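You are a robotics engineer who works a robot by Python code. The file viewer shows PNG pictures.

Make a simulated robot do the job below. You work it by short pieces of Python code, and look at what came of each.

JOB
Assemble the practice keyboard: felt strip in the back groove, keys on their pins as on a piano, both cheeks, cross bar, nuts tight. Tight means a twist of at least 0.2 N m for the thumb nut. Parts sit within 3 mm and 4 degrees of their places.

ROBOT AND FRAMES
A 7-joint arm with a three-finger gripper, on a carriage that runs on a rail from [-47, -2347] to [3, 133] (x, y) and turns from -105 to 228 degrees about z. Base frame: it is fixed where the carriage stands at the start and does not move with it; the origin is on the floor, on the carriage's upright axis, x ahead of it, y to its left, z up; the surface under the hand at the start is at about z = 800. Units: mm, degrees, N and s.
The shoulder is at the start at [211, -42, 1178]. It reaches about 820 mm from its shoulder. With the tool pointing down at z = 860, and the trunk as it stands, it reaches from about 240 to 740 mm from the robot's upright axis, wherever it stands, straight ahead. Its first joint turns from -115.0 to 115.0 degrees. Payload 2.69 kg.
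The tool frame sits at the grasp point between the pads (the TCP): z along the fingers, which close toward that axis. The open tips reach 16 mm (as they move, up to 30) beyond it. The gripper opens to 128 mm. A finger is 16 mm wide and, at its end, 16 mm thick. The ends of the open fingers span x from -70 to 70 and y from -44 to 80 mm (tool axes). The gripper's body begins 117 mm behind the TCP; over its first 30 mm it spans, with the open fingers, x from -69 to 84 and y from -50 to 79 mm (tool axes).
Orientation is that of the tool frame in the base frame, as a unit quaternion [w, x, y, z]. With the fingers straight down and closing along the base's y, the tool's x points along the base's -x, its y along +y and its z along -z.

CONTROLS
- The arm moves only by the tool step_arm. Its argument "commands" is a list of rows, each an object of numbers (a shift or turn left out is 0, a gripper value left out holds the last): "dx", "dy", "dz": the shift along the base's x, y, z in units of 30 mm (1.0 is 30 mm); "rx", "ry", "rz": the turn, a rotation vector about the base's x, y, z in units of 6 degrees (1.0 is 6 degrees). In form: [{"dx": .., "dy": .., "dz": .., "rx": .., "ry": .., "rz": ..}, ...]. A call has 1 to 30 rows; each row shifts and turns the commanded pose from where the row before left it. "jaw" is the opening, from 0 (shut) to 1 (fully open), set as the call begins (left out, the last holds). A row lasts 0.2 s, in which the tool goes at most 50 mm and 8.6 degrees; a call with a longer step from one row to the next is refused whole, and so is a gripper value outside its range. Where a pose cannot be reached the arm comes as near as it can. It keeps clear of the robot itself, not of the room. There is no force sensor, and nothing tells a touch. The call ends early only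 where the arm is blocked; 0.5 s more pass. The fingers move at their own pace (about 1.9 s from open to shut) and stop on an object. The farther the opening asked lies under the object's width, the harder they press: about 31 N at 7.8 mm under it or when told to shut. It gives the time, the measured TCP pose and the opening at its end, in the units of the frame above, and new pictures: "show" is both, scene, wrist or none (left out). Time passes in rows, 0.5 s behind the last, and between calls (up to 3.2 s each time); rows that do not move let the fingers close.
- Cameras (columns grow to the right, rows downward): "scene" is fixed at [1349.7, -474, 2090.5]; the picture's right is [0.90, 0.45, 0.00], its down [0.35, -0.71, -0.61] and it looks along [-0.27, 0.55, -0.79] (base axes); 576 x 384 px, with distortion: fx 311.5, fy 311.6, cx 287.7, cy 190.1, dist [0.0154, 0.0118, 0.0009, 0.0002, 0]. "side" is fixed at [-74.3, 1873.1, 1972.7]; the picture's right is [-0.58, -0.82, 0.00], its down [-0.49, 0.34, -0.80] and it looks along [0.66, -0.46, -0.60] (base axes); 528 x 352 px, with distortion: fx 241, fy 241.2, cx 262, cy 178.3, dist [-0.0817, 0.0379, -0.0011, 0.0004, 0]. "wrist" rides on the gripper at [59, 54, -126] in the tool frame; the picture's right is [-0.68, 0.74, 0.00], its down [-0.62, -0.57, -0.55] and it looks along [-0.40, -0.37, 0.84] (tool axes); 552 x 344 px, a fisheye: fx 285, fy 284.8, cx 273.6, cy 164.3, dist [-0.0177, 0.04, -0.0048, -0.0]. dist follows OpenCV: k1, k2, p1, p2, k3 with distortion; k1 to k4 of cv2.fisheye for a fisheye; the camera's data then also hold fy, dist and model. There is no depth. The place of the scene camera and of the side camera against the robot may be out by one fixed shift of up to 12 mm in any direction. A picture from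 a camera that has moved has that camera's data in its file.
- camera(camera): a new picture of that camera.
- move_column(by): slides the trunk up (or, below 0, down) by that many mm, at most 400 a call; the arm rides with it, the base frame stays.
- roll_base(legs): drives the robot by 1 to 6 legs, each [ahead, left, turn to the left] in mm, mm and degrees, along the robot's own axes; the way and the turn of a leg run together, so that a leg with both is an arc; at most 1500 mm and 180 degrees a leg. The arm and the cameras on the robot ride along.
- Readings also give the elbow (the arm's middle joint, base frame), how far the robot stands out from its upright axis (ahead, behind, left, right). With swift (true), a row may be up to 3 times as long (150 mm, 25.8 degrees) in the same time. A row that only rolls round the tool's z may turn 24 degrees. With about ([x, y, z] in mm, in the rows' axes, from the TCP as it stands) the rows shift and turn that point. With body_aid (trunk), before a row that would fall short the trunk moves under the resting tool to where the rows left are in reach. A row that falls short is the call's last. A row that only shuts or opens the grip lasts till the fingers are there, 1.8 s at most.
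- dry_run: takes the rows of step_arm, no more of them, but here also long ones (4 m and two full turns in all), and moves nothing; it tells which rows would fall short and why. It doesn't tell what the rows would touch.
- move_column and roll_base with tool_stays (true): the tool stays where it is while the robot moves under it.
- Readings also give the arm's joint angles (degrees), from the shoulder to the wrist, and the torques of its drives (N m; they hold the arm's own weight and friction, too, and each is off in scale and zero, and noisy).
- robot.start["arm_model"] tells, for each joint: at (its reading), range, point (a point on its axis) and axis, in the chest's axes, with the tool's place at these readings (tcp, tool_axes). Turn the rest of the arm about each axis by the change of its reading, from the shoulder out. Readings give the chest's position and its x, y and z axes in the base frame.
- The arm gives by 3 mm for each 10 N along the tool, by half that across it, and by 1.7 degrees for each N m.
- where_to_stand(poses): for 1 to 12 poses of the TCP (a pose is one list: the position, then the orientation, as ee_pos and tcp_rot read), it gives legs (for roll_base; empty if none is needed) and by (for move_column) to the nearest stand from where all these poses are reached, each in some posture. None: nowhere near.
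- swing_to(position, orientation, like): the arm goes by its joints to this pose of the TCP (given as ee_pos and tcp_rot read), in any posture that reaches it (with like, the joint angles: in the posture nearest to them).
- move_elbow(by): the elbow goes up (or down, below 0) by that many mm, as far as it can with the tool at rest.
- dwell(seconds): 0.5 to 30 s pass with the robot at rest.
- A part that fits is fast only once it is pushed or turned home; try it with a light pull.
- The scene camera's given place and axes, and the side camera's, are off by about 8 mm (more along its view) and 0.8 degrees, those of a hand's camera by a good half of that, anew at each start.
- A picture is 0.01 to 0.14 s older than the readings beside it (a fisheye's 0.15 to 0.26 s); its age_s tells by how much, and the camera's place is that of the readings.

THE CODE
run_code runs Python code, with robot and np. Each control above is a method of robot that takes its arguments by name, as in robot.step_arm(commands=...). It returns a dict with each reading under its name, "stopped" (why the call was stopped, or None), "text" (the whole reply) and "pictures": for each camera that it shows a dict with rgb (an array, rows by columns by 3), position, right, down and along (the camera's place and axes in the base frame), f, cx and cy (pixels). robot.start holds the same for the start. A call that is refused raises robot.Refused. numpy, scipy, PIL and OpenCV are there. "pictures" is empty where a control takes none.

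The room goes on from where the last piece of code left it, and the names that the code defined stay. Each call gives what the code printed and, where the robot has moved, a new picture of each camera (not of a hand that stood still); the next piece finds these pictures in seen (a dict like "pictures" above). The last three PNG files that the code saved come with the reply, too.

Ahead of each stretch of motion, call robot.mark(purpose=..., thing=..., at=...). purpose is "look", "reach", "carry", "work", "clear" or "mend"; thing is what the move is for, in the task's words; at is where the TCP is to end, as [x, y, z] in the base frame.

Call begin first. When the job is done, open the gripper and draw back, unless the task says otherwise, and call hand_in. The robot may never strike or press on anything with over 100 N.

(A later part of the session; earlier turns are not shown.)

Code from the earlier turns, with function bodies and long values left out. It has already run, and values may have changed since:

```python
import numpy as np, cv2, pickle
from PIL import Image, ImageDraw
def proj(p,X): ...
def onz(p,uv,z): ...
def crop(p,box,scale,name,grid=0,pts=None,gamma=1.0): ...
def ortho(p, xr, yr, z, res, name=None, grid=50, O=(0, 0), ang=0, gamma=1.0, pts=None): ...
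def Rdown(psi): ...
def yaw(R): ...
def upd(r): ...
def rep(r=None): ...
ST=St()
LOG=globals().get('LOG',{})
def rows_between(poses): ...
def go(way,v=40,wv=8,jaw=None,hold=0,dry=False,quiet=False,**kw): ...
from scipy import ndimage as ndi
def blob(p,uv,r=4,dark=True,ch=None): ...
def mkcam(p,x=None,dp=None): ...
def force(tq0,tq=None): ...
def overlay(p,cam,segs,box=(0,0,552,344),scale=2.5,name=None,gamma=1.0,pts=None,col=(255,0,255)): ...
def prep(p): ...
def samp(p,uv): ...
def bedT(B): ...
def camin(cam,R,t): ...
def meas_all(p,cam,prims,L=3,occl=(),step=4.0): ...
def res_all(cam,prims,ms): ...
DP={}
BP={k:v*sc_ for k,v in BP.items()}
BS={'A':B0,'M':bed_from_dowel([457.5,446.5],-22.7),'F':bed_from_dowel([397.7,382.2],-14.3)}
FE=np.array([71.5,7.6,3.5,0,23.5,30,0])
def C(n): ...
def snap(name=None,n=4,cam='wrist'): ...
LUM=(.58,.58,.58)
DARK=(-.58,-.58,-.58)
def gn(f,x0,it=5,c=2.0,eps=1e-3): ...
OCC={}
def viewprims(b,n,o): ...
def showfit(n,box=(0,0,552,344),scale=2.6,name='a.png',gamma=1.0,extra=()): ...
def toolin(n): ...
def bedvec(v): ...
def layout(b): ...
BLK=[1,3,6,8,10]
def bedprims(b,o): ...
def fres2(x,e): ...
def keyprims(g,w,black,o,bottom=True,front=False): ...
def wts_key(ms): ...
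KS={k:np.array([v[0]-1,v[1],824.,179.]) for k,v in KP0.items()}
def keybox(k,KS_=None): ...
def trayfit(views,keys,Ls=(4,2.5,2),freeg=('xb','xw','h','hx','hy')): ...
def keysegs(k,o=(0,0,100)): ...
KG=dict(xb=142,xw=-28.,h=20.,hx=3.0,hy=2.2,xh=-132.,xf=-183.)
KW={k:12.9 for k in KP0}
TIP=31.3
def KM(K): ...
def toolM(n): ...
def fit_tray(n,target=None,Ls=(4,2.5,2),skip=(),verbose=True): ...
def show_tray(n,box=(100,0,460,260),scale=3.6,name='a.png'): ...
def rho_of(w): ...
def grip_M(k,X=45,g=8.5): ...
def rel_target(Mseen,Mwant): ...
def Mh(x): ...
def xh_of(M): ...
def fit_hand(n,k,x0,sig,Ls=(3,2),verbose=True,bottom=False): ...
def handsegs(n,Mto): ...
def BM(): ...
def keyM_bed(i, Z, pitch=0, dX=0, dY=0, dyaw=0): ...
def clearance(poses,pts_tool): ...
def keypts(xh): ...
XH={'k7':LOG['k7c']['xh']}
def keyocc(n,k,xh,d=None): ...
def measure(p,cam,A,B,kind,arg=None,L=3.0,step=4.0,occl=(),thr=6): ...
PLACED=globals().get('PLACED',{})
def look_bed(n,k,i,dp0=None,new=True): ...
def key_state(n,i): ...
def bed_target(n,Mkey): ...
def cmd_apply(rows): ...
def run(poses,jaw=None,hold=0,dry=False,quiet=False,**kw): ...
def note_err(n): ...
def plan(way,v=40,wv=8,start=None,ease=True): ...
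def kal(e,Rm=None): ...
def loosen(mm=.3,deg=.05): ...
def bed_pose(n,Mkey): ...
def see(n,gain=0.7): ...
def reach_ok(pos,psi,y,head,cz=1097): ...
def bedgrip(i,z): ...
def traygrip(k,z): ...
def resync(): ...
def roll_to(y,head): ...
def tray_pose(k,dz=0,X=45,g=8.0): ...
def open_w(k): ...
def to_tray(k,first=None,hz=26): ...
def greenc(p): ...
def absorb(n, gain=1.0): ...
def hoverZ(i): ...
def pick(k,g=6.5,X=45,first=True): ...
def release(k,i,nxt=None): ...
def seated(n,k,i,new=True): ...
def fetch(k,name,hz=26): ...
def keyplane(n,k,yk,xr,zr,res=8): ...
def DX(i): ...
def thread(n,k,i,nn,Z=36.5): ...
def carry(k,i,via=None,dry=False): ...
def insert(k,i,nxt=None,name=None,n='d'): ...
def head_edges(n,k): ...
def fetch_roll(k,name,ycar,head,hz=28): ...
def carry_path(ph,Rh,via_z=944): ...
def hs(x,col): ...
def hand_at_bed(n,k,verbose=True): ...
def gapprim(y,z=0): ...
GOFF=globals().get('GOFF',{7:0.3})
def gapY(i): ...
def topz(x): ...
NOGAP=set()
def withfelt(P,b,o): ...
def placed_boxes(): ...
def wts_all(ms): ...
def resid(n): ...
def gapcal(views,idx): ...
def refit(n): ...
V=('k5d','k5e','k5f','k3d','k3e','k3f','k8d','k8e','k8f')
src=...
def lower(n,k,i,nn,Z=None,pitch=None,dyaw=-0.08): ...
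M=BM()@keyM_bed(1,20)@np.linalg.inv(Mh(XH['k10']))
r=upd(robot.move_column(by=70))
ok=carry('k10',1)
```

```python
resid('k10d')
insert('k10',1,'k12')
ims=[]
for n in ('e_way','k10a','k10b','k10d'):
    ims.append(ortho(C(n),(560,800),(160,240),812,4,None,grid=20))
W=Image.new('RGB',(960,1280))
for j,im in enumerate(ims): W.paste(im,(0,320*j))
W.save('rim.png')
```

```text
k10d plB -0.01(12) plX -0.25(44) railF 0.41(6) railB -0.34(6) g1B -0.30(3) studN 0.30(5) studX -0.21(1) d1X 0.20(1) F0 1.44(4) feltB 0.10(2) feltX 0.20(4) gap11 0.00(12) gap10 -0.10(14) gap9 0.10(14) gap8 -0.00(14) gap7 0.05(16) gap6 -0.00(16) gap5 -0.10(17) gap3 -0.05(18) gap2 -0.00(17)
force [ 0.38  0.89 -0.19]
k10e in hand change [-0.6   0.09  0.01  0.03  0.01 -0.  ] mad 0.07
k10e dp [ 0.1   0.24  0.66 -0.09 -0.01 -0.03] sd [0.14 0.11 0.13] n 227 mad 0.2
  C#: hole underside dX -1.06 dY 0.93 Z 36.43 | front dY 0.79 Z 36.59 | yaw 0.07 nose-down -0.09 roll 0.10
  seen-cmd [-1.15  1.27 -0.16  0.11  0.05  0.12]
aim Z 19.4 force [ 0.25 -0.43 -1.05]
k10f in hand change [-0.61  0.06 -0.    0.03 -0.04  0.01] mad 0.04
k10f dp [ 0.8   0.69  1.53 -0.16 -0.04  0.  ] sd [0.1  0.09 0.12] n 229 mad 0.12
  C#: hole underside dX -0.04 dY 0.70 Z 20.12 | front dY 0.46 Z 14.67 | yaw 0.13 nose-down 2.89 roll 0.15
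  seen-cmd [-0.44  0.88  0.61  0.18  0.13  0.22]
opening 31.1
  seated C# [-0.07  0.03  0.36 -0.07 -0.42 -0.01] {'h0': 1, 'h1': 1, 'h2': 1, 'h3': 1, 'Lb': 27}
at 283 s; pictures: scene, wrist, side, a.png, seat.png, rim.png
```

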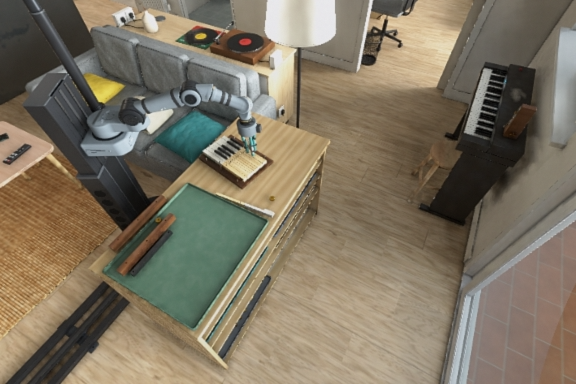

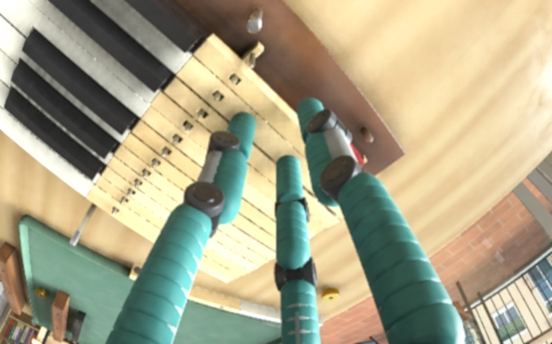

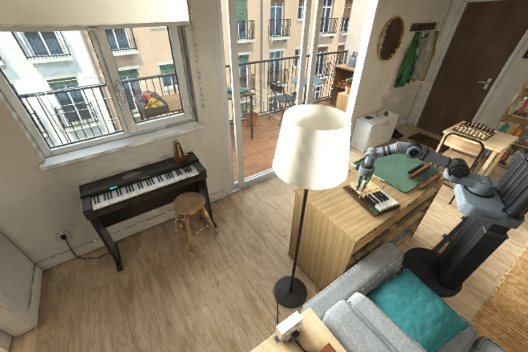

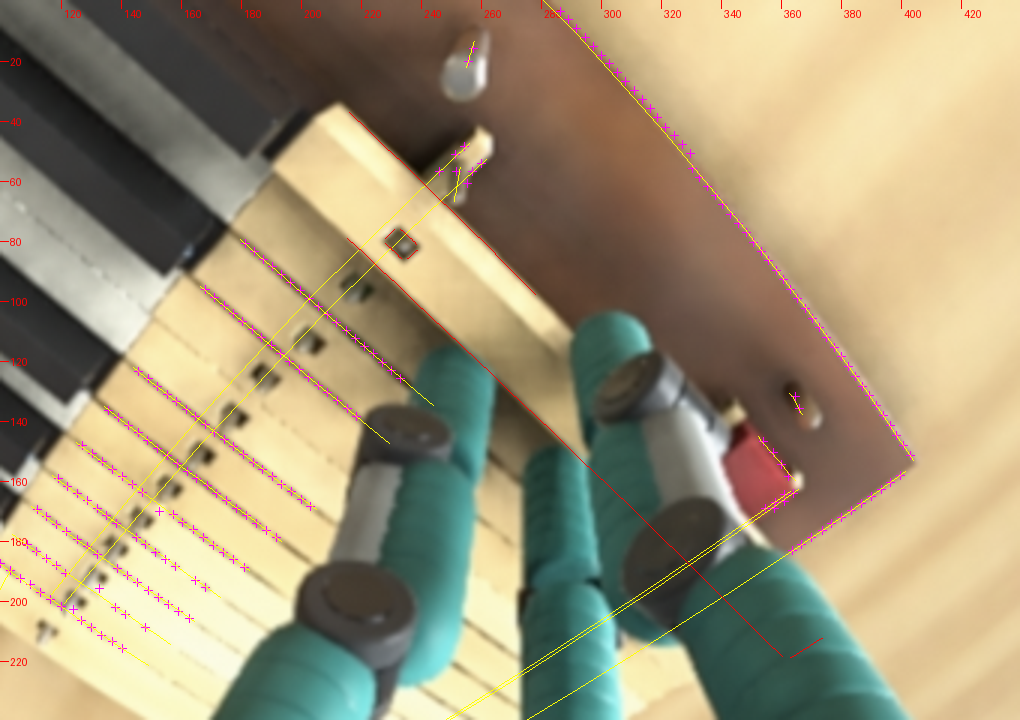

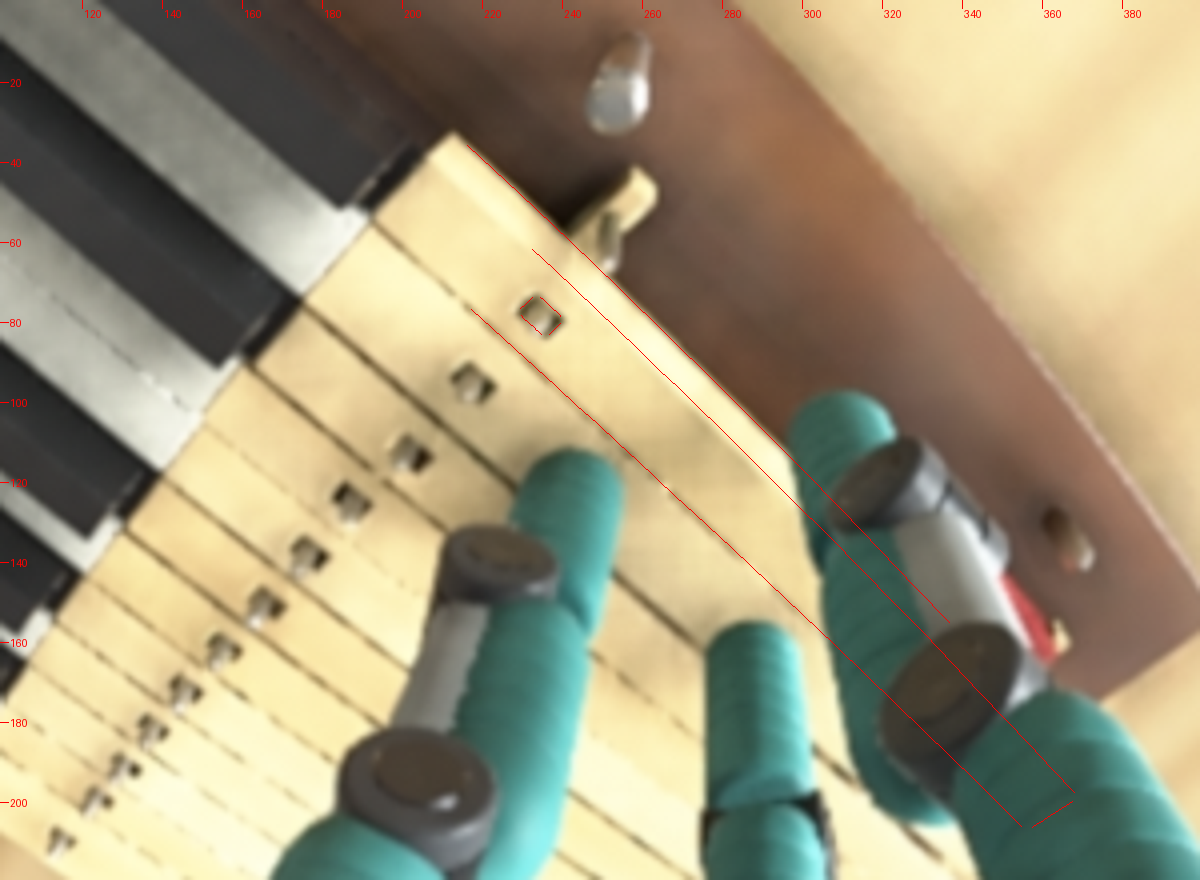

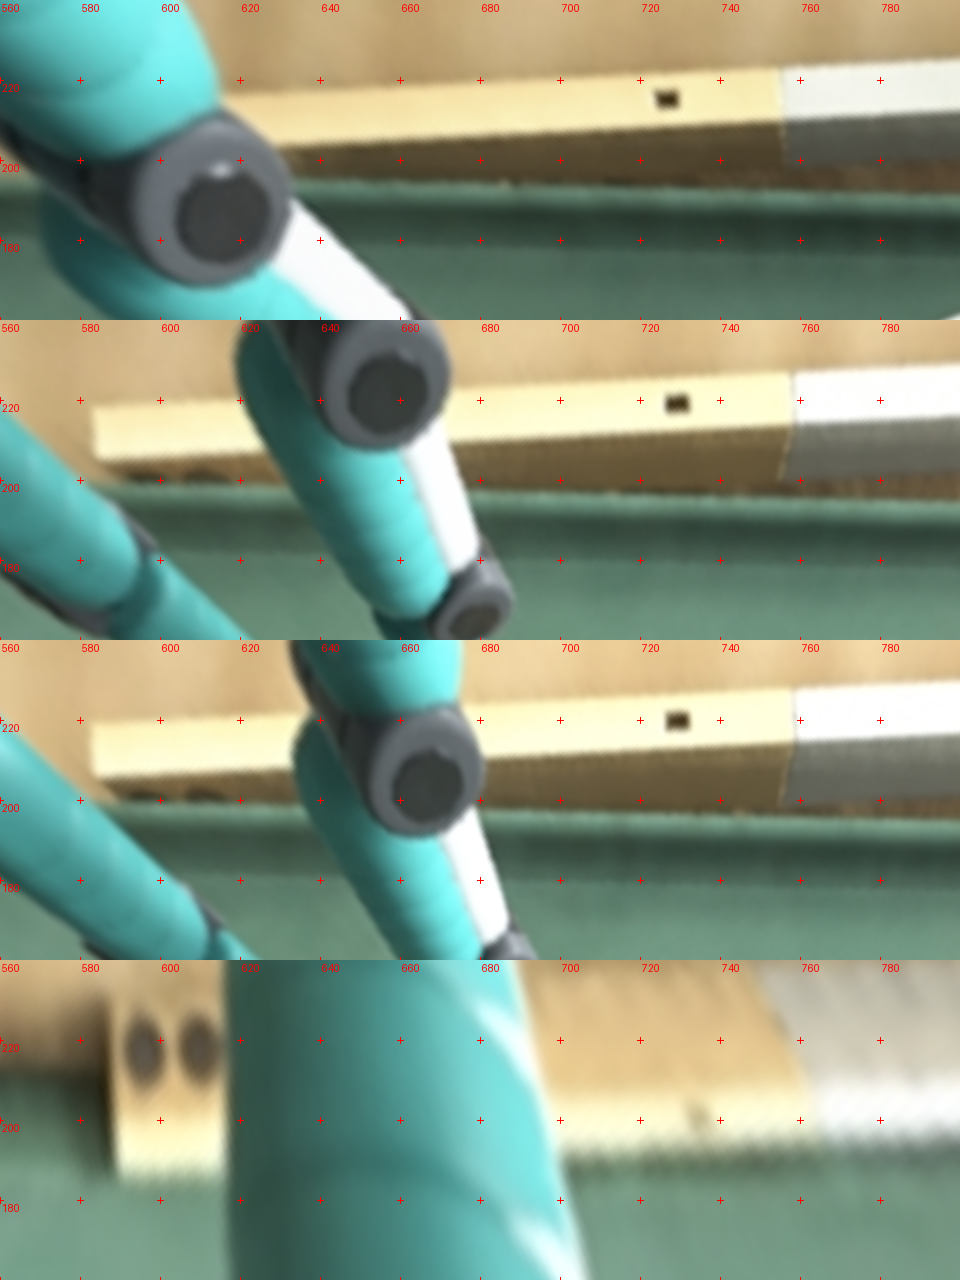

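```python
print([ (n,C(n)['position'].round().tolist()) for n in LOG if LOG[n]['model']=='fisheye'])
```

```text
[('s0', [545.0, -190.0, 1205.0]), ('s1', [548.0, -60.0, 1205.0]), ('s2', [568.0, 239.0, 1194.0]), ('b0', [533.0, 382.0, 1102.0]), ('b1', [455.0, 518.0, 1033.0]), ('b2', [452.0, 520.0, 979.0]), ('b3', [452.0, 520.0, 979.0]), ('b4', [451.0, 520.0, 979.0]), ('b5', [445.0, 514.0, 978.0]), ('b6', [374.0, 451.0, 978.0]), ('b7', [316.0, 375.0, 978.0]), ('b8', [316.0, 375.0, 978.0]), ('f0', [383.0, 299.0, 1013.0]), ('f1', [384.0, 299.0, 1013.0]), ('f2', [416.0, 281.0, 957.0]), ('f3', [415.0, 280.0, 956.0]), ('f4', [599.0, 347.0, 992.0]), ('f5', [595.0, 345.0, 978.0]), ('f6', [596.0, 344.0, 978.0]), ('f7', [596.0, 344.0, 977.0]), ('f8', [596.0, 343.0, 978.0]), ('f9', [595.0, 345.0, 978.0]), ('t0', [650.0, 283.0, 1051.0]), ('k7a', [722.0, -91.0, 1008.0]), ('k7b', [721.0, -93.0, 976.0]), ('k7c', [721.0, -92.0, 976.0]), ('k7d', [534.0, 425.0, 1033.0]), ('k7e', [534.0, 423.0, 1027.0]), ('k7f', [532.0, 424.0, 1028.0]), ('k7g', [531.0, 424.0, 1020.0]), ('k7h', [528.0, 426.0, 1005.0]), ('k7i', [532.0, 424.0, 999.0]), ('k7j', [532.0, 424.0, 997.0]), ('k2a', [716.0, -290.0, 1003.0]), ('m0', [529.0, 411.0, 1078.0]), ('m1', [538.0, 421.0, 1035.0]), ('m2', [539.0, 420.0, 1027.0]), ('m3', [532.0, 422.0, 1010.0]), ('m4', [538.0, 419.0, 1002.0]), ('k2b', [717.0, -289.0, 982.0]), ('k2c', [717.0, -290.0, 978.0]), ('k2d', [543.0, 438.0, 1033.0]), ('k2e', [544.0, 438.0, 1021.0]), ('k2f', [538.0, 440.0, 1004.0]), ('k2g', [537.0, 440.0, 1005.0]), ('k1a', [716.0, -336.0, 1003.0]), ('k1b', [714.0, -336.0, 979.0]), ('k1c', [714.0, -336.0, 979.0]), ('k1d', [549.0, 451.0, 1032.0]), ('k1e', [547.0, 451.0, 1023.0]), ('k1f', [539.0, 453.0, 1004.0]), ('k1g', [539.0, 452.0, 1005.0]), ('k11a', [727.0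, 105.0, 1002.0]), ('k11b', [725.0, 107.0, 980.0]), ('k11c', [725.0, 108.0, 978.0]), ('k11d', [550.0, 465.0, 1036.0]), ('k11e', [550.0, 465.0, 1021.0]), ('k11f', [542.0, 465.0, 1006.0]), ('k11g', [542.0, 465.0, 1005.0]), ('k4a', [718.0, -215.0, 1002.0]), ('k4b', [717.0, -214.0, 980.0]), ('k4c', [716.0, -214.0, 979.0]), ('k4d', [556.0, 476.0, 1032.0]), ('k4e', [554.0, 477.0, 1024.0]), ('k4f', [547.0, 478.0, 1005.0]), ('k4g', [546.0, 476.0, 1005.0]), ('k0a', [714.0, -378.0, 1006.0]), ('k0b', [716.0, -377.0, 980.0]), ('k0c', [717.0, -377.0, 980.0]), ('k0d', [554.0, 493.0, 1038.0]), ('k0e', [555.0, 492.0, 1025.0]), ('k0f', [548.0, 493.0, 1005.0]), ('k0g', [547.0, 493.0, 1005.0]), ('k6a', [719.0, -136.0, 1003.0]), ('k6b', [719.0, -135.0, 979.0]), ('k6c', [719.0, -134.0, 978.0]), ('k6d', [559.0, 505.0, 1031.0]), ('k6e', [559.0, 503.0, 1021.0]), ('k6f', [552.0, 506.0, 1003.0]), ('k6g', [551.0, 506.0, 1004.0]), ('k5a', [717.0, -184.0, 1005.0]), ('k5b', [719.0, -178.0, 980.0]), ('k5c', [719.0, -181.0, 980.0]), ('k5d', [560.0, 518.0, 1037.0]), ('k5e', [563.0, 518.0, 1025.0]), ('k5f', [553.0, 519.0, 1005.0]), ('k5g', [554.0, 519.0, 1005.0]), ('k3a', [716.0, -251.0, 1003.0]), ('k3b', [718.0, -250.0, 978.0]), ('k3c', [718.0, -251.0, 977.0]), ('e_way', [772.0, 64.0, 1033.0]), ('k3d', [564.0, 533.0, 1032.0]), ('k3e', [562.0, 532.0, 1022.0]), ('k3f', [555.0, 534.0, 1005.0]), ('k3g', [555.0, 534.0, 1005.0]), ('k8a', [721.0, -56.0, 1001.0]), ('k8b', [721.0, -53.0, 980.0]), ('k8c', [721.0, -53.0, 980.0]), ('k8d', [568.0, 543.0, 1032.0]), ('k8e', [566.0, 544.0, 1024.0]), ('k8f', [560.0, 545.0, 1005.0]), ('k8g', [560.0, 545.0, 1005.0]), ('k9a', [722.0, -14.0, 1004.0]), ('k9b', [722.0, -14.0, 979.0]), ('k9c', [722.0, -14.0, 979.0]), ('k9d', [573.0, 560.0, 1035.0]), ('k9e', [570.0, 558.0, 1021.0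]), ('k9f', [563.0, 559.0, 1005.0]), ('k9g', [562.0, 559.0, 1004.0]), ('k10a', [723.0, 64.0, 1002.0]), ('k10b', [724.0, 64.0, 981.0]), ('k10c', [724.0, 64.0, 980.0]), ('k10d', [574.0, 575.0, 1034.0]), ('k10e', [572.0, 574.0, 1024.0]), ('k10f', [564.0, 575.0, 1006.0]), ('k10g', [564.0, 575.0, 1006.0])]
at 283 s; pictures: none, as the robot has not moved
```

```python
def green(c): return (c[...,1]-c[...,0])/(c.sum(-1)+30)
res=[]
for n in ('k6a','k8a','k8b','k9a','k9b','k10a','k10b','k11a','k11b','e_way','t0','s2','s1','f4','f5','k2d','k4d','k6d'):
    p=prep(LOG[n]); c=C(n); o=c['position']; yy=[]
    for x in list(np.arange(470,580,10.))+list(np.arange(690,860,10.)):
        Y=np.arange(165,235,.25); P=np.c_[np.full_like(Y,x),Y,np.full_like(Y,815)]; uv=proj(c,P)
        if uv[:,0].min()<2 or uv[:,0].max()>549 or uv[:,1].min()<2 or uv[:,1].max()>341: continue
        ui=uv.round().astype(int)
        if p['mask'][ui[:,1],ui[:,0]].any(): continue
        g=green(samp(p,uv)); k=np.where((g[:-1]>0.0)&(g[1:]<=0.0))[0]
        if len(k) and g[0]>0.02: yy.append((x,Y[k[0]]+0.0209*(x-690)))
    if yy:
        yy=np.array(yy); sl=(195-o[1])/(o[2]-815)
        print(n,'slope %.2f'%sl,'y at z815: near part',np.round(np.median(yy[yy[:,0]<600,1]),1) if (yy[:,0]<600).any() else None,'far part',np.round(np.median(yy[yy[:,0]>600,1]),1) if (yy[:,0]>600).any() else None,len(yy))
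```

```text
k6a slope 1.76 y at z815: near part 195.8 far part 204.8 19
k8a slope 1.34 y at z815: near part 195.4 far part 221.1 20
k8b slope 1.50 y at z815: near part 195.8 far part 218.7 19
k9a slope 1.11 y at z815: near part 195.4 far part 197.0 19
k9b slope 1.28 y at z815: near part 195.4 far part 217.0 17
k10a slope 0.70 y at z815: near part None far part 195.4 16
k10b slope 0.79 y at z815: near part None far part 195.4 16
k11a slope 0.48 y at z815: near part None far part 195.4 2
k11b slope 0.53 y at z815: near part None far part 195.4 1
e_way slope 0.60 y at z815: near part None far part 192.6 13
t0 slope -0.37 y at z815: near part 198.7 far part 198.3 20
k2d slope -1.11 y at z815: near part 206.9 far part None 10
k4d slope -1.29 y at z815: near part 208.4 far part 203.7 12
k6d slope -1.44 y at z815: near part 209.7 far part 203.4 12
at 283 s; pictures: none, as the robot has not moved
```

```python
print(FE)
fetch('k12','C',hz=24)
```

```text
[71.74  7.72  2.92  0.41 23.6  30.71  0.69]
27 every row is in reach
k12a dp [ 0.11 -0.    1.71  0.05 -0.06 -0.  ] sdz 0.60 mad 0.08 93 ['k12'] moved [-0.2   0.    0.    0.23] {'L0': 25, 'L1': 3, 'Lw': 9, 'R0': 25, 'R1': 10, 'Rw': 14, 'wb': 3, 'h0': 1, 'h1': 1, 'h2': 1, 'h3': 1}
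  seen-cmd [-1.22 -1.4   1.79  0.11  0.22 -0.01]
at 289 s; pictures: scene, wrist, side, tray.png
```

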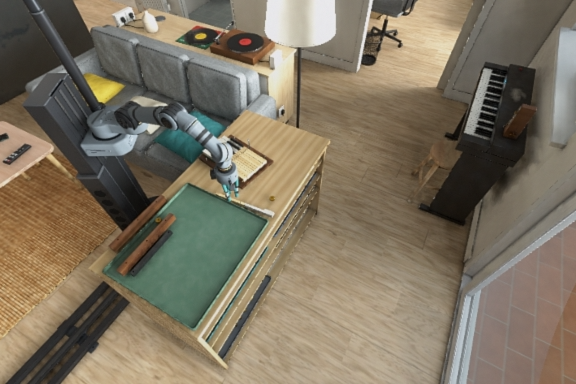

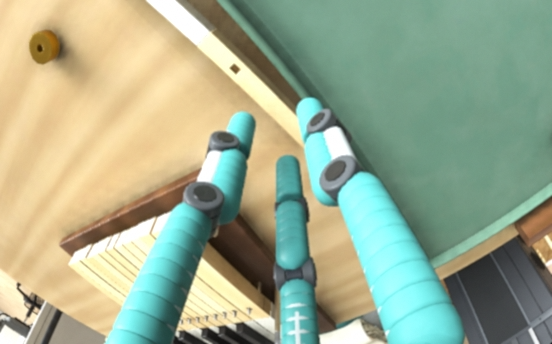

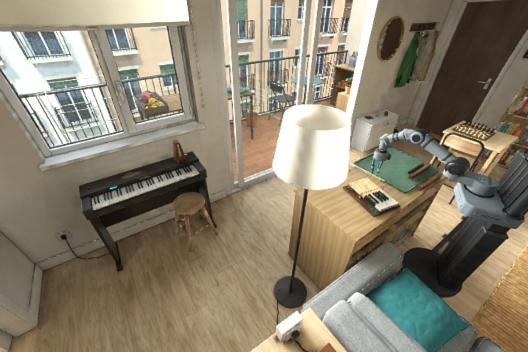

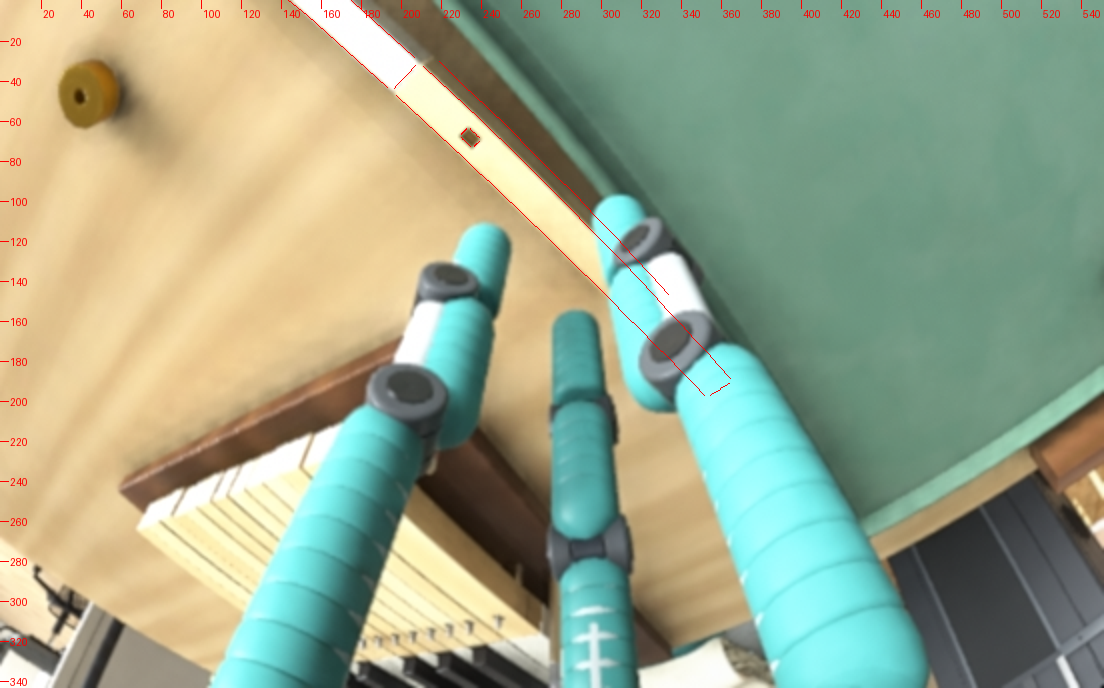

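```python
k='k12'; pt,Rt=tray_pose(k,0,45,3.0); pt=pt+Rt@[0,0.3,0]
go([(np.r_[pt[:2],pt[2]+10],Rt,10),(pt,Rt,4)],quiet=True)
snap(k+'a2'); fit_tray(k+'a2',k); see(k+'a2',0.5)
x=xh_of(np.linalg.inv(toolM(k+'a2'))@KM(KS[k])); print('key in tool',x,'depth',TIP-x[2],'force',force(LOG[k+'a']['tq']))
show_tray(k+'a2',(160,20,400,200),5,'tray.png')
```

```text
k12a2 dp [-0.3   0.25  2.13  0.06 -0.08  0.  ] sdz 0.53 mad 0.06 103 ['k12'] moved [ 0.54 -0.45  0.   -0.17] {'L0': 28, 'L1': 3, 'Lw': 10, 'R0': 27, 'R1': 11, 'Rw': 16, 'wb': 4, 'h0': 1, 'h1': 1, 'h2': 1, 'h3': 1}
  seen-cmd [-1.1  -0.47  3.45 -0.15 -0.38 -0.31]
key in tool [46.45  4.2  32.06  0.17 -0.37 -0.14] depth -0.7605647100966273 force [ 1.4  -0.91 -3.15]
at 290 s; pictures: scene, wrist, side, tray.png
```

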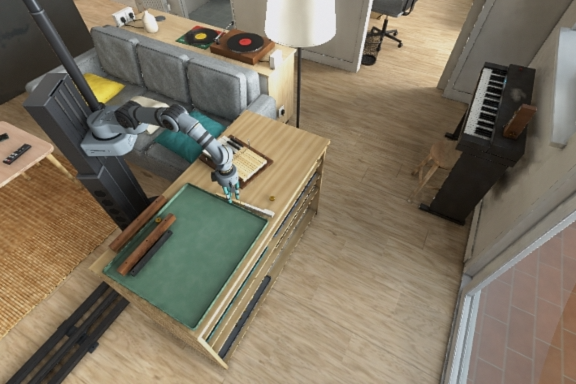

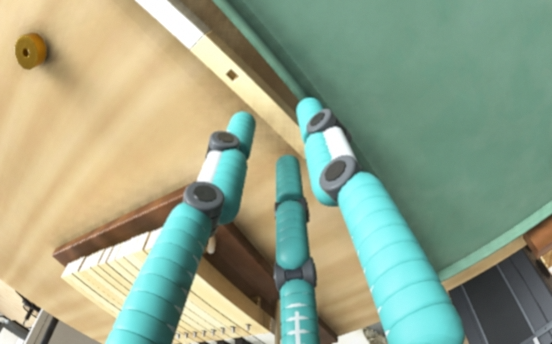

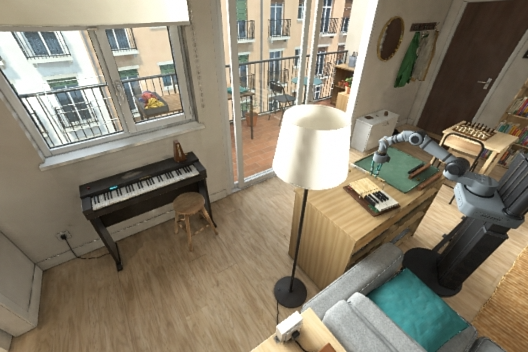

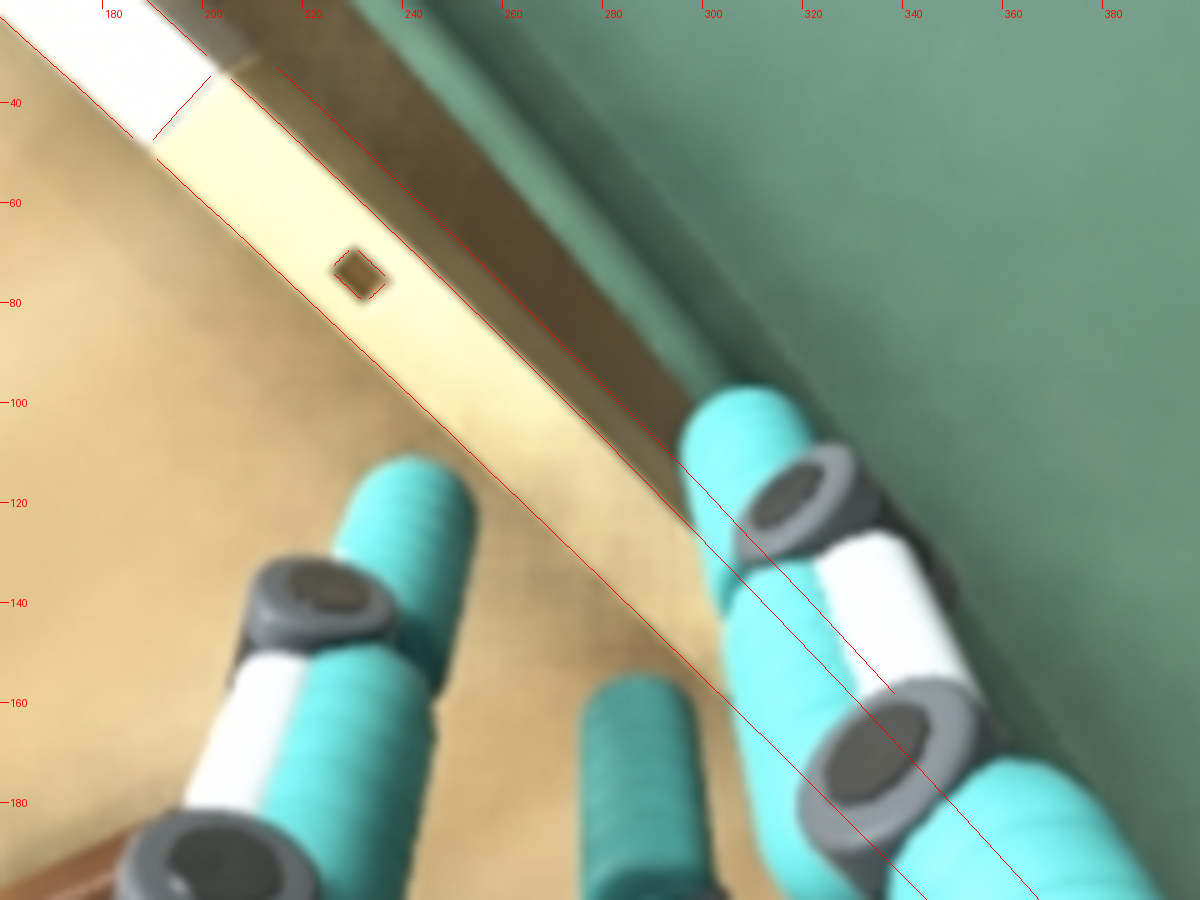

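```python
print(LOG['k12a']['tcp'],LOG['k12a2']['tcp'],ST.cp, KS['k12'])
print(LOG['k12a']['tq'],ST.tq)
r=robot.camera(camera='wrist'); print(r.keys()); print(r.get('joint torques'))
for n in ('k12a','k12a2'):
    p=prep(LOG[n]); c=C(n); o=c['position']; yy=[]
    for x in np.arange(700,790,10.):
        Y=np.arange(185,205,.1); P=np.c_[np.full_like(Y,x),Y,np.full_like(Y,815)]; uv=proj(c,P)
        if uv[:,1].min()<2: continue
        ui=uv.round().astype(int)
        if p['mask'][ui[:,1],ui[:,0]].any(): continue
        g=samp(p,uv)[:,1]; d=np.gradient(ndi.gaussian_filter1d(g,3)); yy.append(Y[d.argmin()]+0.0209*(x-690))
    print(n,o,np.round(yy,1))
cam=camin(C('k12a2'),*bedT(BS['F'])); b=BP
segs=[((b['px1'],-b['py'],0),(b['px1'],b['py'],0)),((b['px1'],-b['py'],0),(b['px0'],-b['py'],0)),((b['px1'],-b['py'],-15.5),(b['px1'],b['py'],-15.5)),((b['px1'],-b['py'],-15.5),(b['px0'],-b['py'],-15.5)),((b['dx1'],-b['sy'],0),(b['dx1'],-b['sy'],16)),((b['sx'],-b['sy'],0),(b['sx'],-b['sy'],72))]
for i in PLACED:
    if i+1 in PLACED: y=gapY(i); segs.append(((0,y,topz(0)),(139,y,topz(139)),(255,0,0)))
overlay(LOG['k12a2'],cam,segs,(40,170,300,344),4.5,'a.png')
```

```text
[681.6 215.1 866.3] [681.8 216.7 848.2] [682.98 215.14 848.8 ] [729.25 212.93 818.78 182.98]
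[ -1.61   1.94 -18.04  -5.68  -0.03  -0.24  -0.14] [ -0.28   1.47 -16.62  -5.98  -0.27  -0.61  -0.13]
dict_keys(['stopped', 'text', 'taken', 'pictures'])
None
k12a [747.09 164.55 994.69] [194.5 194.5 194.4 194.4 194.5 194.6]
k12a2 [745.63 165.49 978.23] [194.  194.  193.9 193.8 193.9 194.  194. ]
at 290 s; pictures: a.png
```

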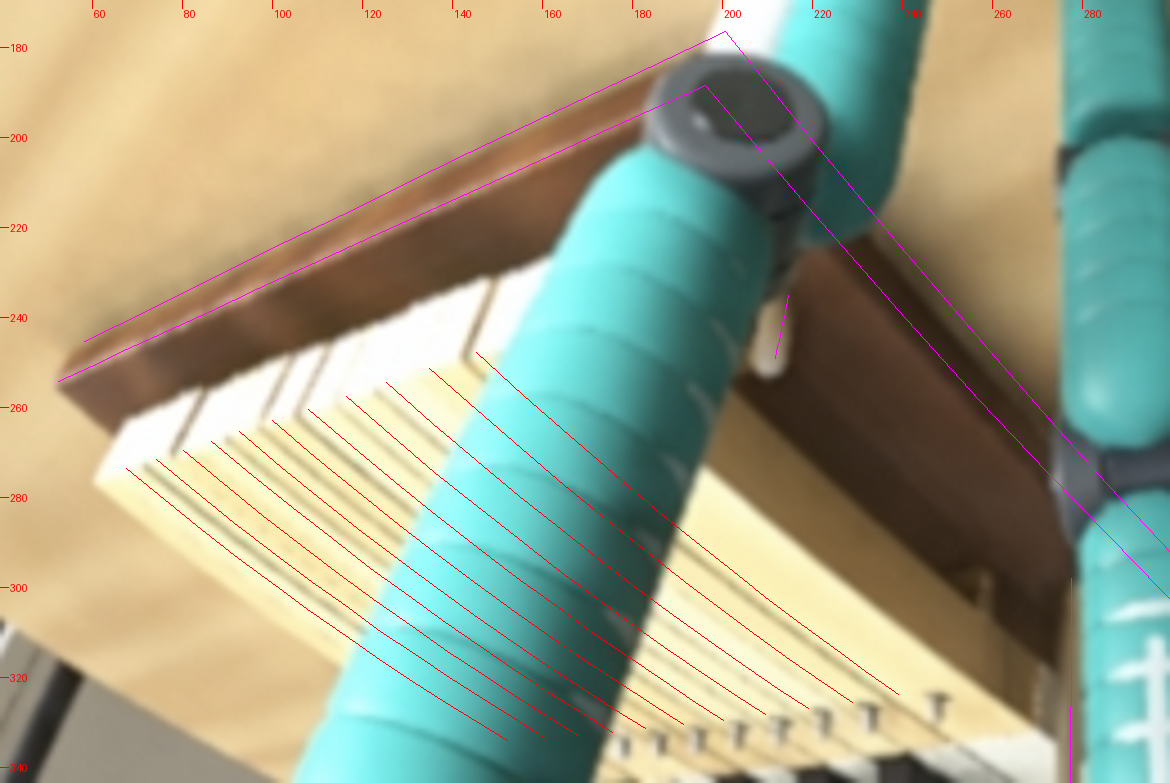

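```python
def backprims(o):
    b=BP; P={}
    P['plBb']=((b['px1'],-b['py']+5,-15.5),(b['px1'],b['py']-5,-15.5),'edge',((-1,0,1),DARK))
    P['plNb']=((b['px1']-5,-b['py'],-15.5),(-100,-b['py'],-15.5),'edge',((0,1,1),DARK))
    P['plX']=((b['px1']-3,b['py'],0),(120,b['py'],0),'edge',((0,-1,0),DARK))
    P['d1N']=((b['dx1'],-b['sy'],4),(b['dx1'],-b['sy'],14),'pin',3)
    for i in PLACED:
        if i+1 in PLACED and i not in NOGAP: y=gapY(i); P['gap%d'%i]=((8,y,topz(8)),(60,y,topz(60)),'pin',0.3)
    y=layout(BP)[12]-KW['k7']/2; P['cN']=((-20,y,topz(-20)),(100,y,topz(100)),'edge',((0,1,0),LUM))
    return P
for n in ('k12a','k12a2'):
    p=prep(LOG[n]); d=np.r_[DP[n][:2],0,DP[n][3:]]; K=KS['k12'].copy()
    for L in (4,2.5,2):
        cw=mkcam(p,None,d); cb=camin(cw,*bedT(BS['F'])); pb=backprims(cb['position']); mb=meas_all(p,cb,pb,L); wb=wts_all(mb)
        ck=camin(cw,*bedT(K)); pk=keyprims(KG,KW['k12'],False,ck['position']); mk=meas_all(p,ck,pk,L); wk=wts_key(mk)
        def f(x):
            cw=mkcam(p,None,x[:6]); return np.r_[res_all(camin(cw,*bedT(BS['F'])),pb,mb)*wb/.5,res_all(camin(cw,*bedT(x[6:])),pk,mk)*wk/.35],np.r_[x[:3]/1.5,x[3:6]/.15,(x[6:]-KS['k12'])/[2,2,.5,1]]
        x,Cv=gn(f,np.r_[d,K],4); d=x[:6]; K=x[6:]
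    cb=camin(mkcam(p,None,d),*bedT(BS['F']))
    print(n,d,K,np.sqrt(np.diag(Cv))[[2,8]],'tip z',mkcam(p,None,d)['T'][2]-TIP,{k:(round(np.median(res_all(cb,pb,{k:m})),1),len(m)) for k,m in mb.items()})
print(KW)
```

```text
k12a [ 1.13 -3.74  2.68 -0.12  0.04 -0.06] [729.54 209.79 818.43 183.05] [0.55 0.45] tip z 837.5384725589239 {'plBb': (np.float64(0.1), 35), 'plNb': (np.float64(-0.3), 11), 'plX': (np.float64(0.0), 4), 'gap11': (np.float64(0.1), 7), 'gap10': (np.float64(0.1), 4), 'gap9': (np.float64(0.3), 2), 'cN': (np.float64(-0.3), 15)}
k12a2 [ 0.17 -3.52  2.55 -0.12 -0.02  0.05] [729.63 209.37 818.25 183.  ] [0.5  0.44] tip z 819.6486671410735 {'plBb': (np.float64(-0.0), 35), 'plNb': (np.float64(-0.3), 12), 'plX': (np.float64(-0.0), 4), 'gap11': (np.float64(0.1), 7), 'gap10': (np.float64(0.2), 5), 'gap9': (np.float64(0.4), 2), 'cN': (np.float64(-0.2), 16)}
{'k0': np.float64(12.803374338565153), 'k1': np.float64(12.966337207077597), 'k2': np.float64(12.86552926134384), 'k3': np.float64(12.917085463320708), 'k4': np.float64(12.941247045713173), 'k5': np.float64(12.858780032572549), 'k6': np.float64(12.912636327376587), 'k7': np.float64(22.862436188810047), 'k9': np.float64(16.215010142349307), 'k10': 12.95, 'k11': 12.95, 'k12': 12.95, 'k8': np.float64(12.963413106528247)}
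at 290 s; pictures: none, as the robot has not moved
```

```python
p0=ST.cp.copy(); R0=ST.cR.copy(); tq_free=LOG['k12a']['tq']
robot.mark(purpose='work',thing='key C (slide it off the tray rim)',at=(p0+[0,29,0]).tolist())
go([(p0+[0,1,3.5],R0,3),(p0+[0,11,3.0],R0,5),(p0+[0,12.5,-1.2],R0,2.5),(p0+[0,30,-1.2],R0,4.5)],quiet=True)
print('force',force(tq_free),ST.p-p0); snap('k12s')
crop(LOG['k12s'],(160,20,400,200),5,'a.png')
```

```text
force [-0.17  0.03  0.94] [ 0.72 29.36 -4.6 ]
at 293 s; pictures: scene, wrist, side, a.png
```

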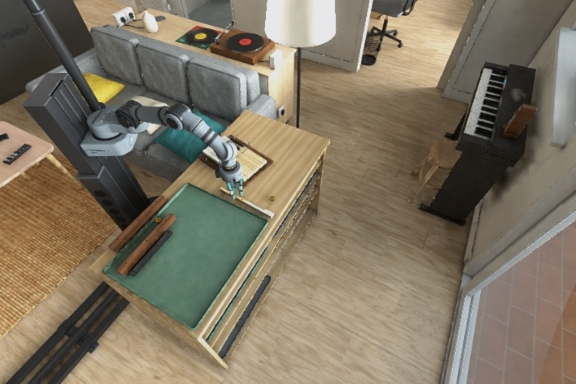

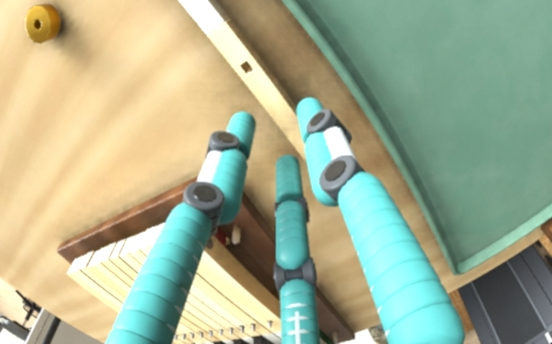

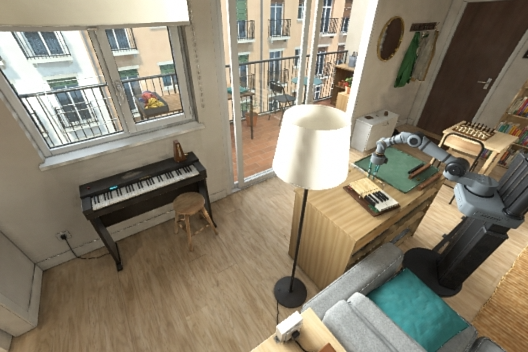

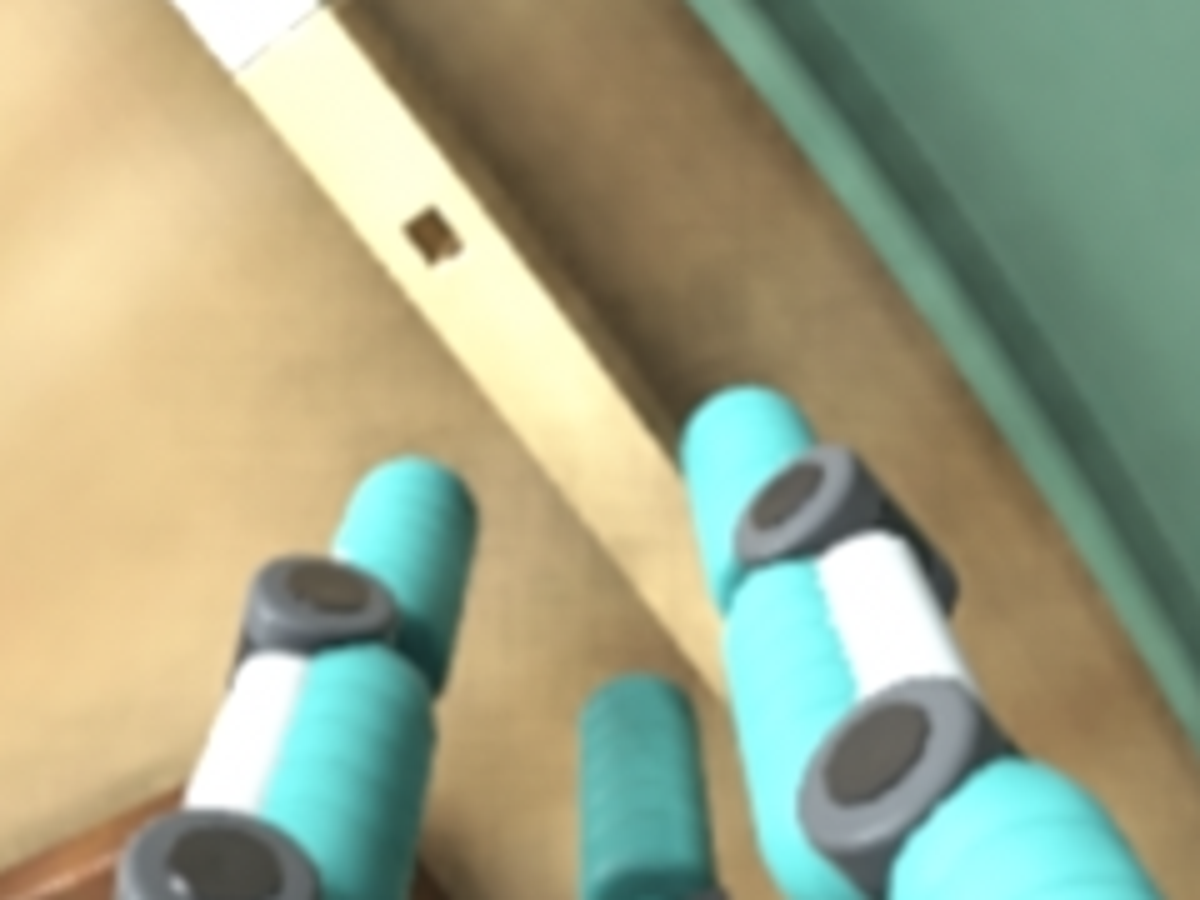

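```python
k='k12'; DP['k12s']=np.array([0,0,2.,0,0,0]); c=C('k12s')
h=onz(c,blob(LOG['k12s'],(246,67)),818.8); f=onz(c,(216,27),818.8); print(h,f)
KS[k]=np.array([h[0],h[1],KS[k][2],np.degrees(np.arctan2(*(h-f)[[1,0]]))%360]); print(KS[k])
fit_tray('k12s',k,Ls=(6,4,2.5,2)); print(KS[k]); note_err('k12s')
x=xh_of(np.linalg.inv(toolM('k12s'))@KM(KS[k])); print('key in tool',x,'depth',TIP-x[2])
show_tray('k12s',(160,0,400,180),5,'tray.png')
pt,Rt=tray_pose(k,0,45,6.5); print(pt,yaw(Rt),toolM('k12s')[:3,3])
```

```text
[729.68 233.25 818.8 ] [756.76 230.39 818.8 ]
[729.68 233.25 818.78 173.96]
k12s dp [ 0.27 -0.06  2.06  0.03 -0.08 -0.01] sdz 0.54 mad 0.11 86 ['k12'] moved [-0.47  0.1   0.    1.19] {'L0': 27, 'Lw': 4, 'R0': 28, 'R1': 10, 'Rw': 9, 'wb': 4, 'h0': 1, 'h1': 1, 'h2': 1, 'h3': 1}
[729.21 233.35 818.78 175.15]
  seen-cmd [ 1.18  0.69 -1.56 -0.06 -0.15 -0.1 ]
key in tool [44.2  14.68 27.55  0.1  -0.35  7.75] depth 3.74536807536872
[684.78 241.91 843.58] 355.1505122205455 [684.16 245.84 846.04]
at 293 s; pictures: tray.png
```

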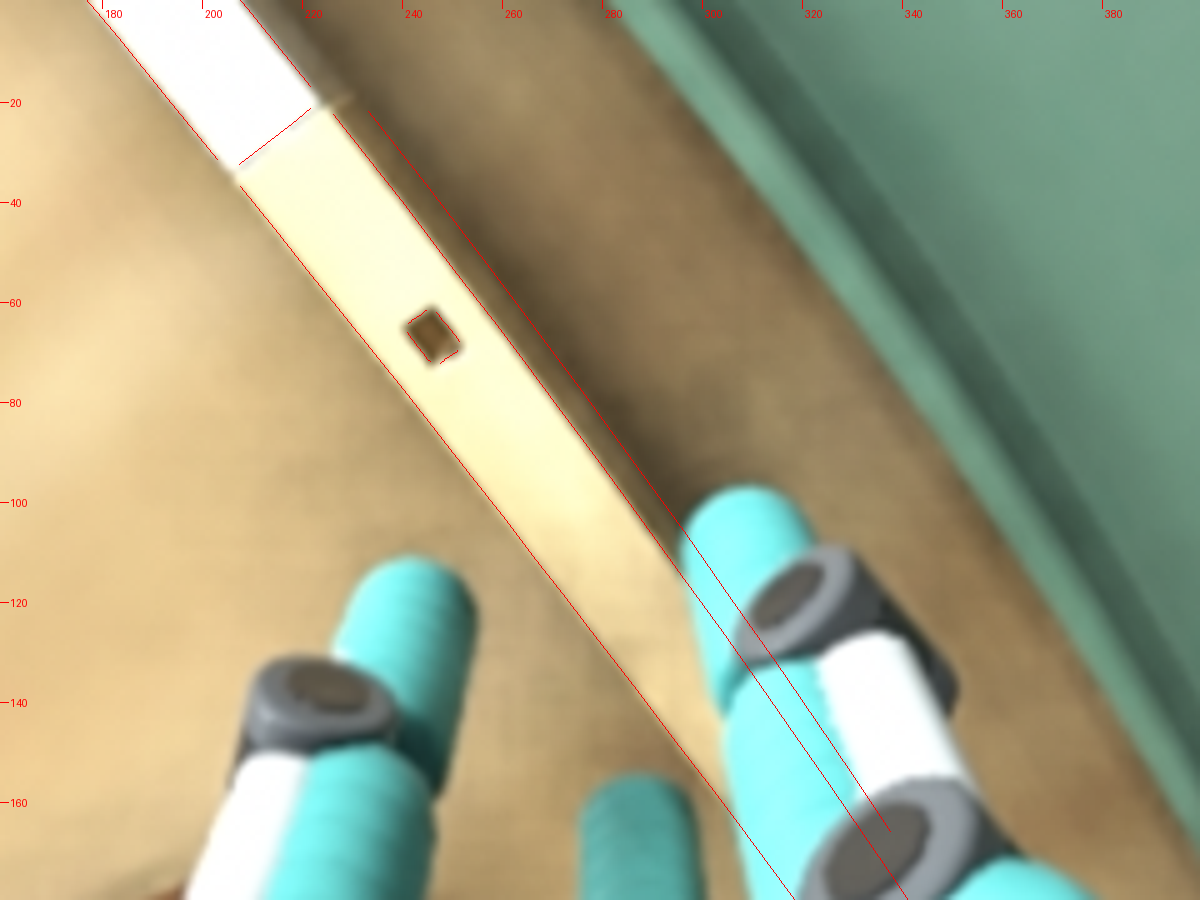

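```python
see('k12s',0.6)
pt,Rt=tray_pose(k,0,41,6.5); pt=pt+Rt@[0,0.4,0]
robot.mark(purpose='reach',thing='key C',at=pt.tolist())
go([(pt,Rt)],v=3,wv=3,quiet=True)
snap(k+'b'); fit_tray(k+'b',k); see(k+'b',0.5)
pick(k,first=False)
Mt=BM()@keyM_bed(0,hoverZ(0),dX=DX(0)-.2,dY=0.2)@np.linalg.inv(Mh(XH[k])); ph,Rh=Mt[:3,3],Mt[:3,:3]
p0=ST.cp; y0=yaw(ST.cR)-360; y1=yaw(Rh); f=lambda s:Rdown(y0+(y1-y0)*s)
way=[(p0+[0,0,34],ST.cR,20),(np.array([664,262,932.]),f(.2)),(np.array([618,385,948.]),f(.8)),(np.r_[ph[:2]+[-12,-62],946],Rh),(np.r_[ph[:2]+[-1,-5],ph[2]+16],Rh,22),(ph,Rh,10)]
ps=plan(way,42,8.4); print(len(ps),clearance(ps,keypts(XH[k])),robot.dry_run(commands=rows_between(ps)[:30])['text'],ph)
```

```text
seen-cmd [ 1.18  0.69 -1.56 -0.06 -0.15 -0.1 ]
k12b dp [ 0.23  0.18  2.43  0.05 -0.12  0.01] sdz 0.51 mad 0.11 102 ['k12'] moved [-0.41 -0.33  0.   -0.79] {'L0': 28, 'Lw': 12, 'R0': 28, 'R1': 8, 'Rw': 18, 'wb': 4, 'h0': 1, 'h1': 1, 'h2': 1, 'h3': 1}
  seen-cmd [ 0.48  0.92 -0.28  0.23 -0.24  0.2 ]
before closing [40.11  5.94 24.65 -0.26 -0.21  0.99] force [-0.53 -0.33  2.1 ]
opening 21.5
  seen-cmd [ 0.1  -0.5  -0.47  0.09 -0.1   0.05]
k12c in hand [40.13  3.77 24.41 -0.31 -0.26 -0.04] sd [0.08 0.06 0.15 0.15 0.15 0.07] mad 0.12 {'L0': 25, 'Lw': 14, 'R0': 22, 'R1': 3, 'Rw': 20, 'wb': 4, 'h0': 1, 'h1': 1, 'h2': 1, 'h3': 1}
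30 (np.float64(4.7), 28.75, 1) every row is in reach [620.41 522.66 908.4 ]
at 295 s; pictures: scene, wrist, side
```

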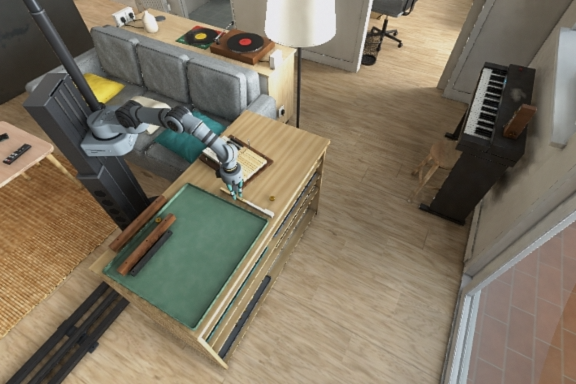

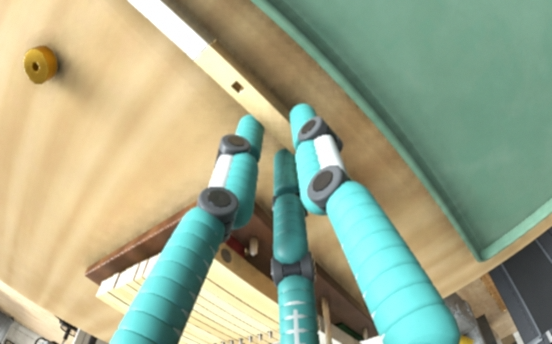

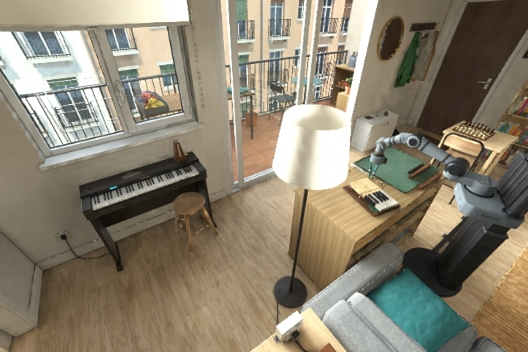

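```python
print(clearance(ps[:24],keypts(XH[k])))
assert clearance(ps[:24],keypts(XH[k]))[0]>9
robot.mark(purpose='carry',thing='key C',at=(ph-[0,0,30]).tolist())
run(ps,hold=1,quiet=True); M=look_bed(k+'d',k,0); see(k+'d',0.65); resid(k+'d')
showfit(k+'d',(100,0,552,260),2.5,'hover.png',extra=handsegs(k+'d',toolin(k+'d')))
```

```text
(np.float64(10.0), 15.5, 1)
k12d in hand change [-0.56  0.04 -0.    0.02  0.03 -0.  ] mad 0.07
k12d dp [ 1.2   1.02  1.26 -0.    0.11 -0.05] sd [0.19 0.18 0.3 ] n 150 mad 0.1
  C: hole underside dX 1.52 dY 0.66 Z 48.95 | front dY 1.02 Z 48.66 | yaw -0.13 nose-down 0.11 roll 0.05
  seen-cmd [ 1.19  0.03 -0.95  0.04 -0.15 -0.14]
k12d plB 0.02(9) railF 0.30(1) railB -0.40(1) studN 0.10(5) studX -0.15(2) d1X 0.37(1) gap11 -0.10(11) gap10 -0.00(13) gap9 0.10(13) gap8 -0.00(15) gap7 -0.00(14) gap6 -0.01(16) gap5 -0.11(16) gap3 -0.01(16) gap2 -0.02(17)
at 301 s; pictures: scene, wrist, side, hover.png
```

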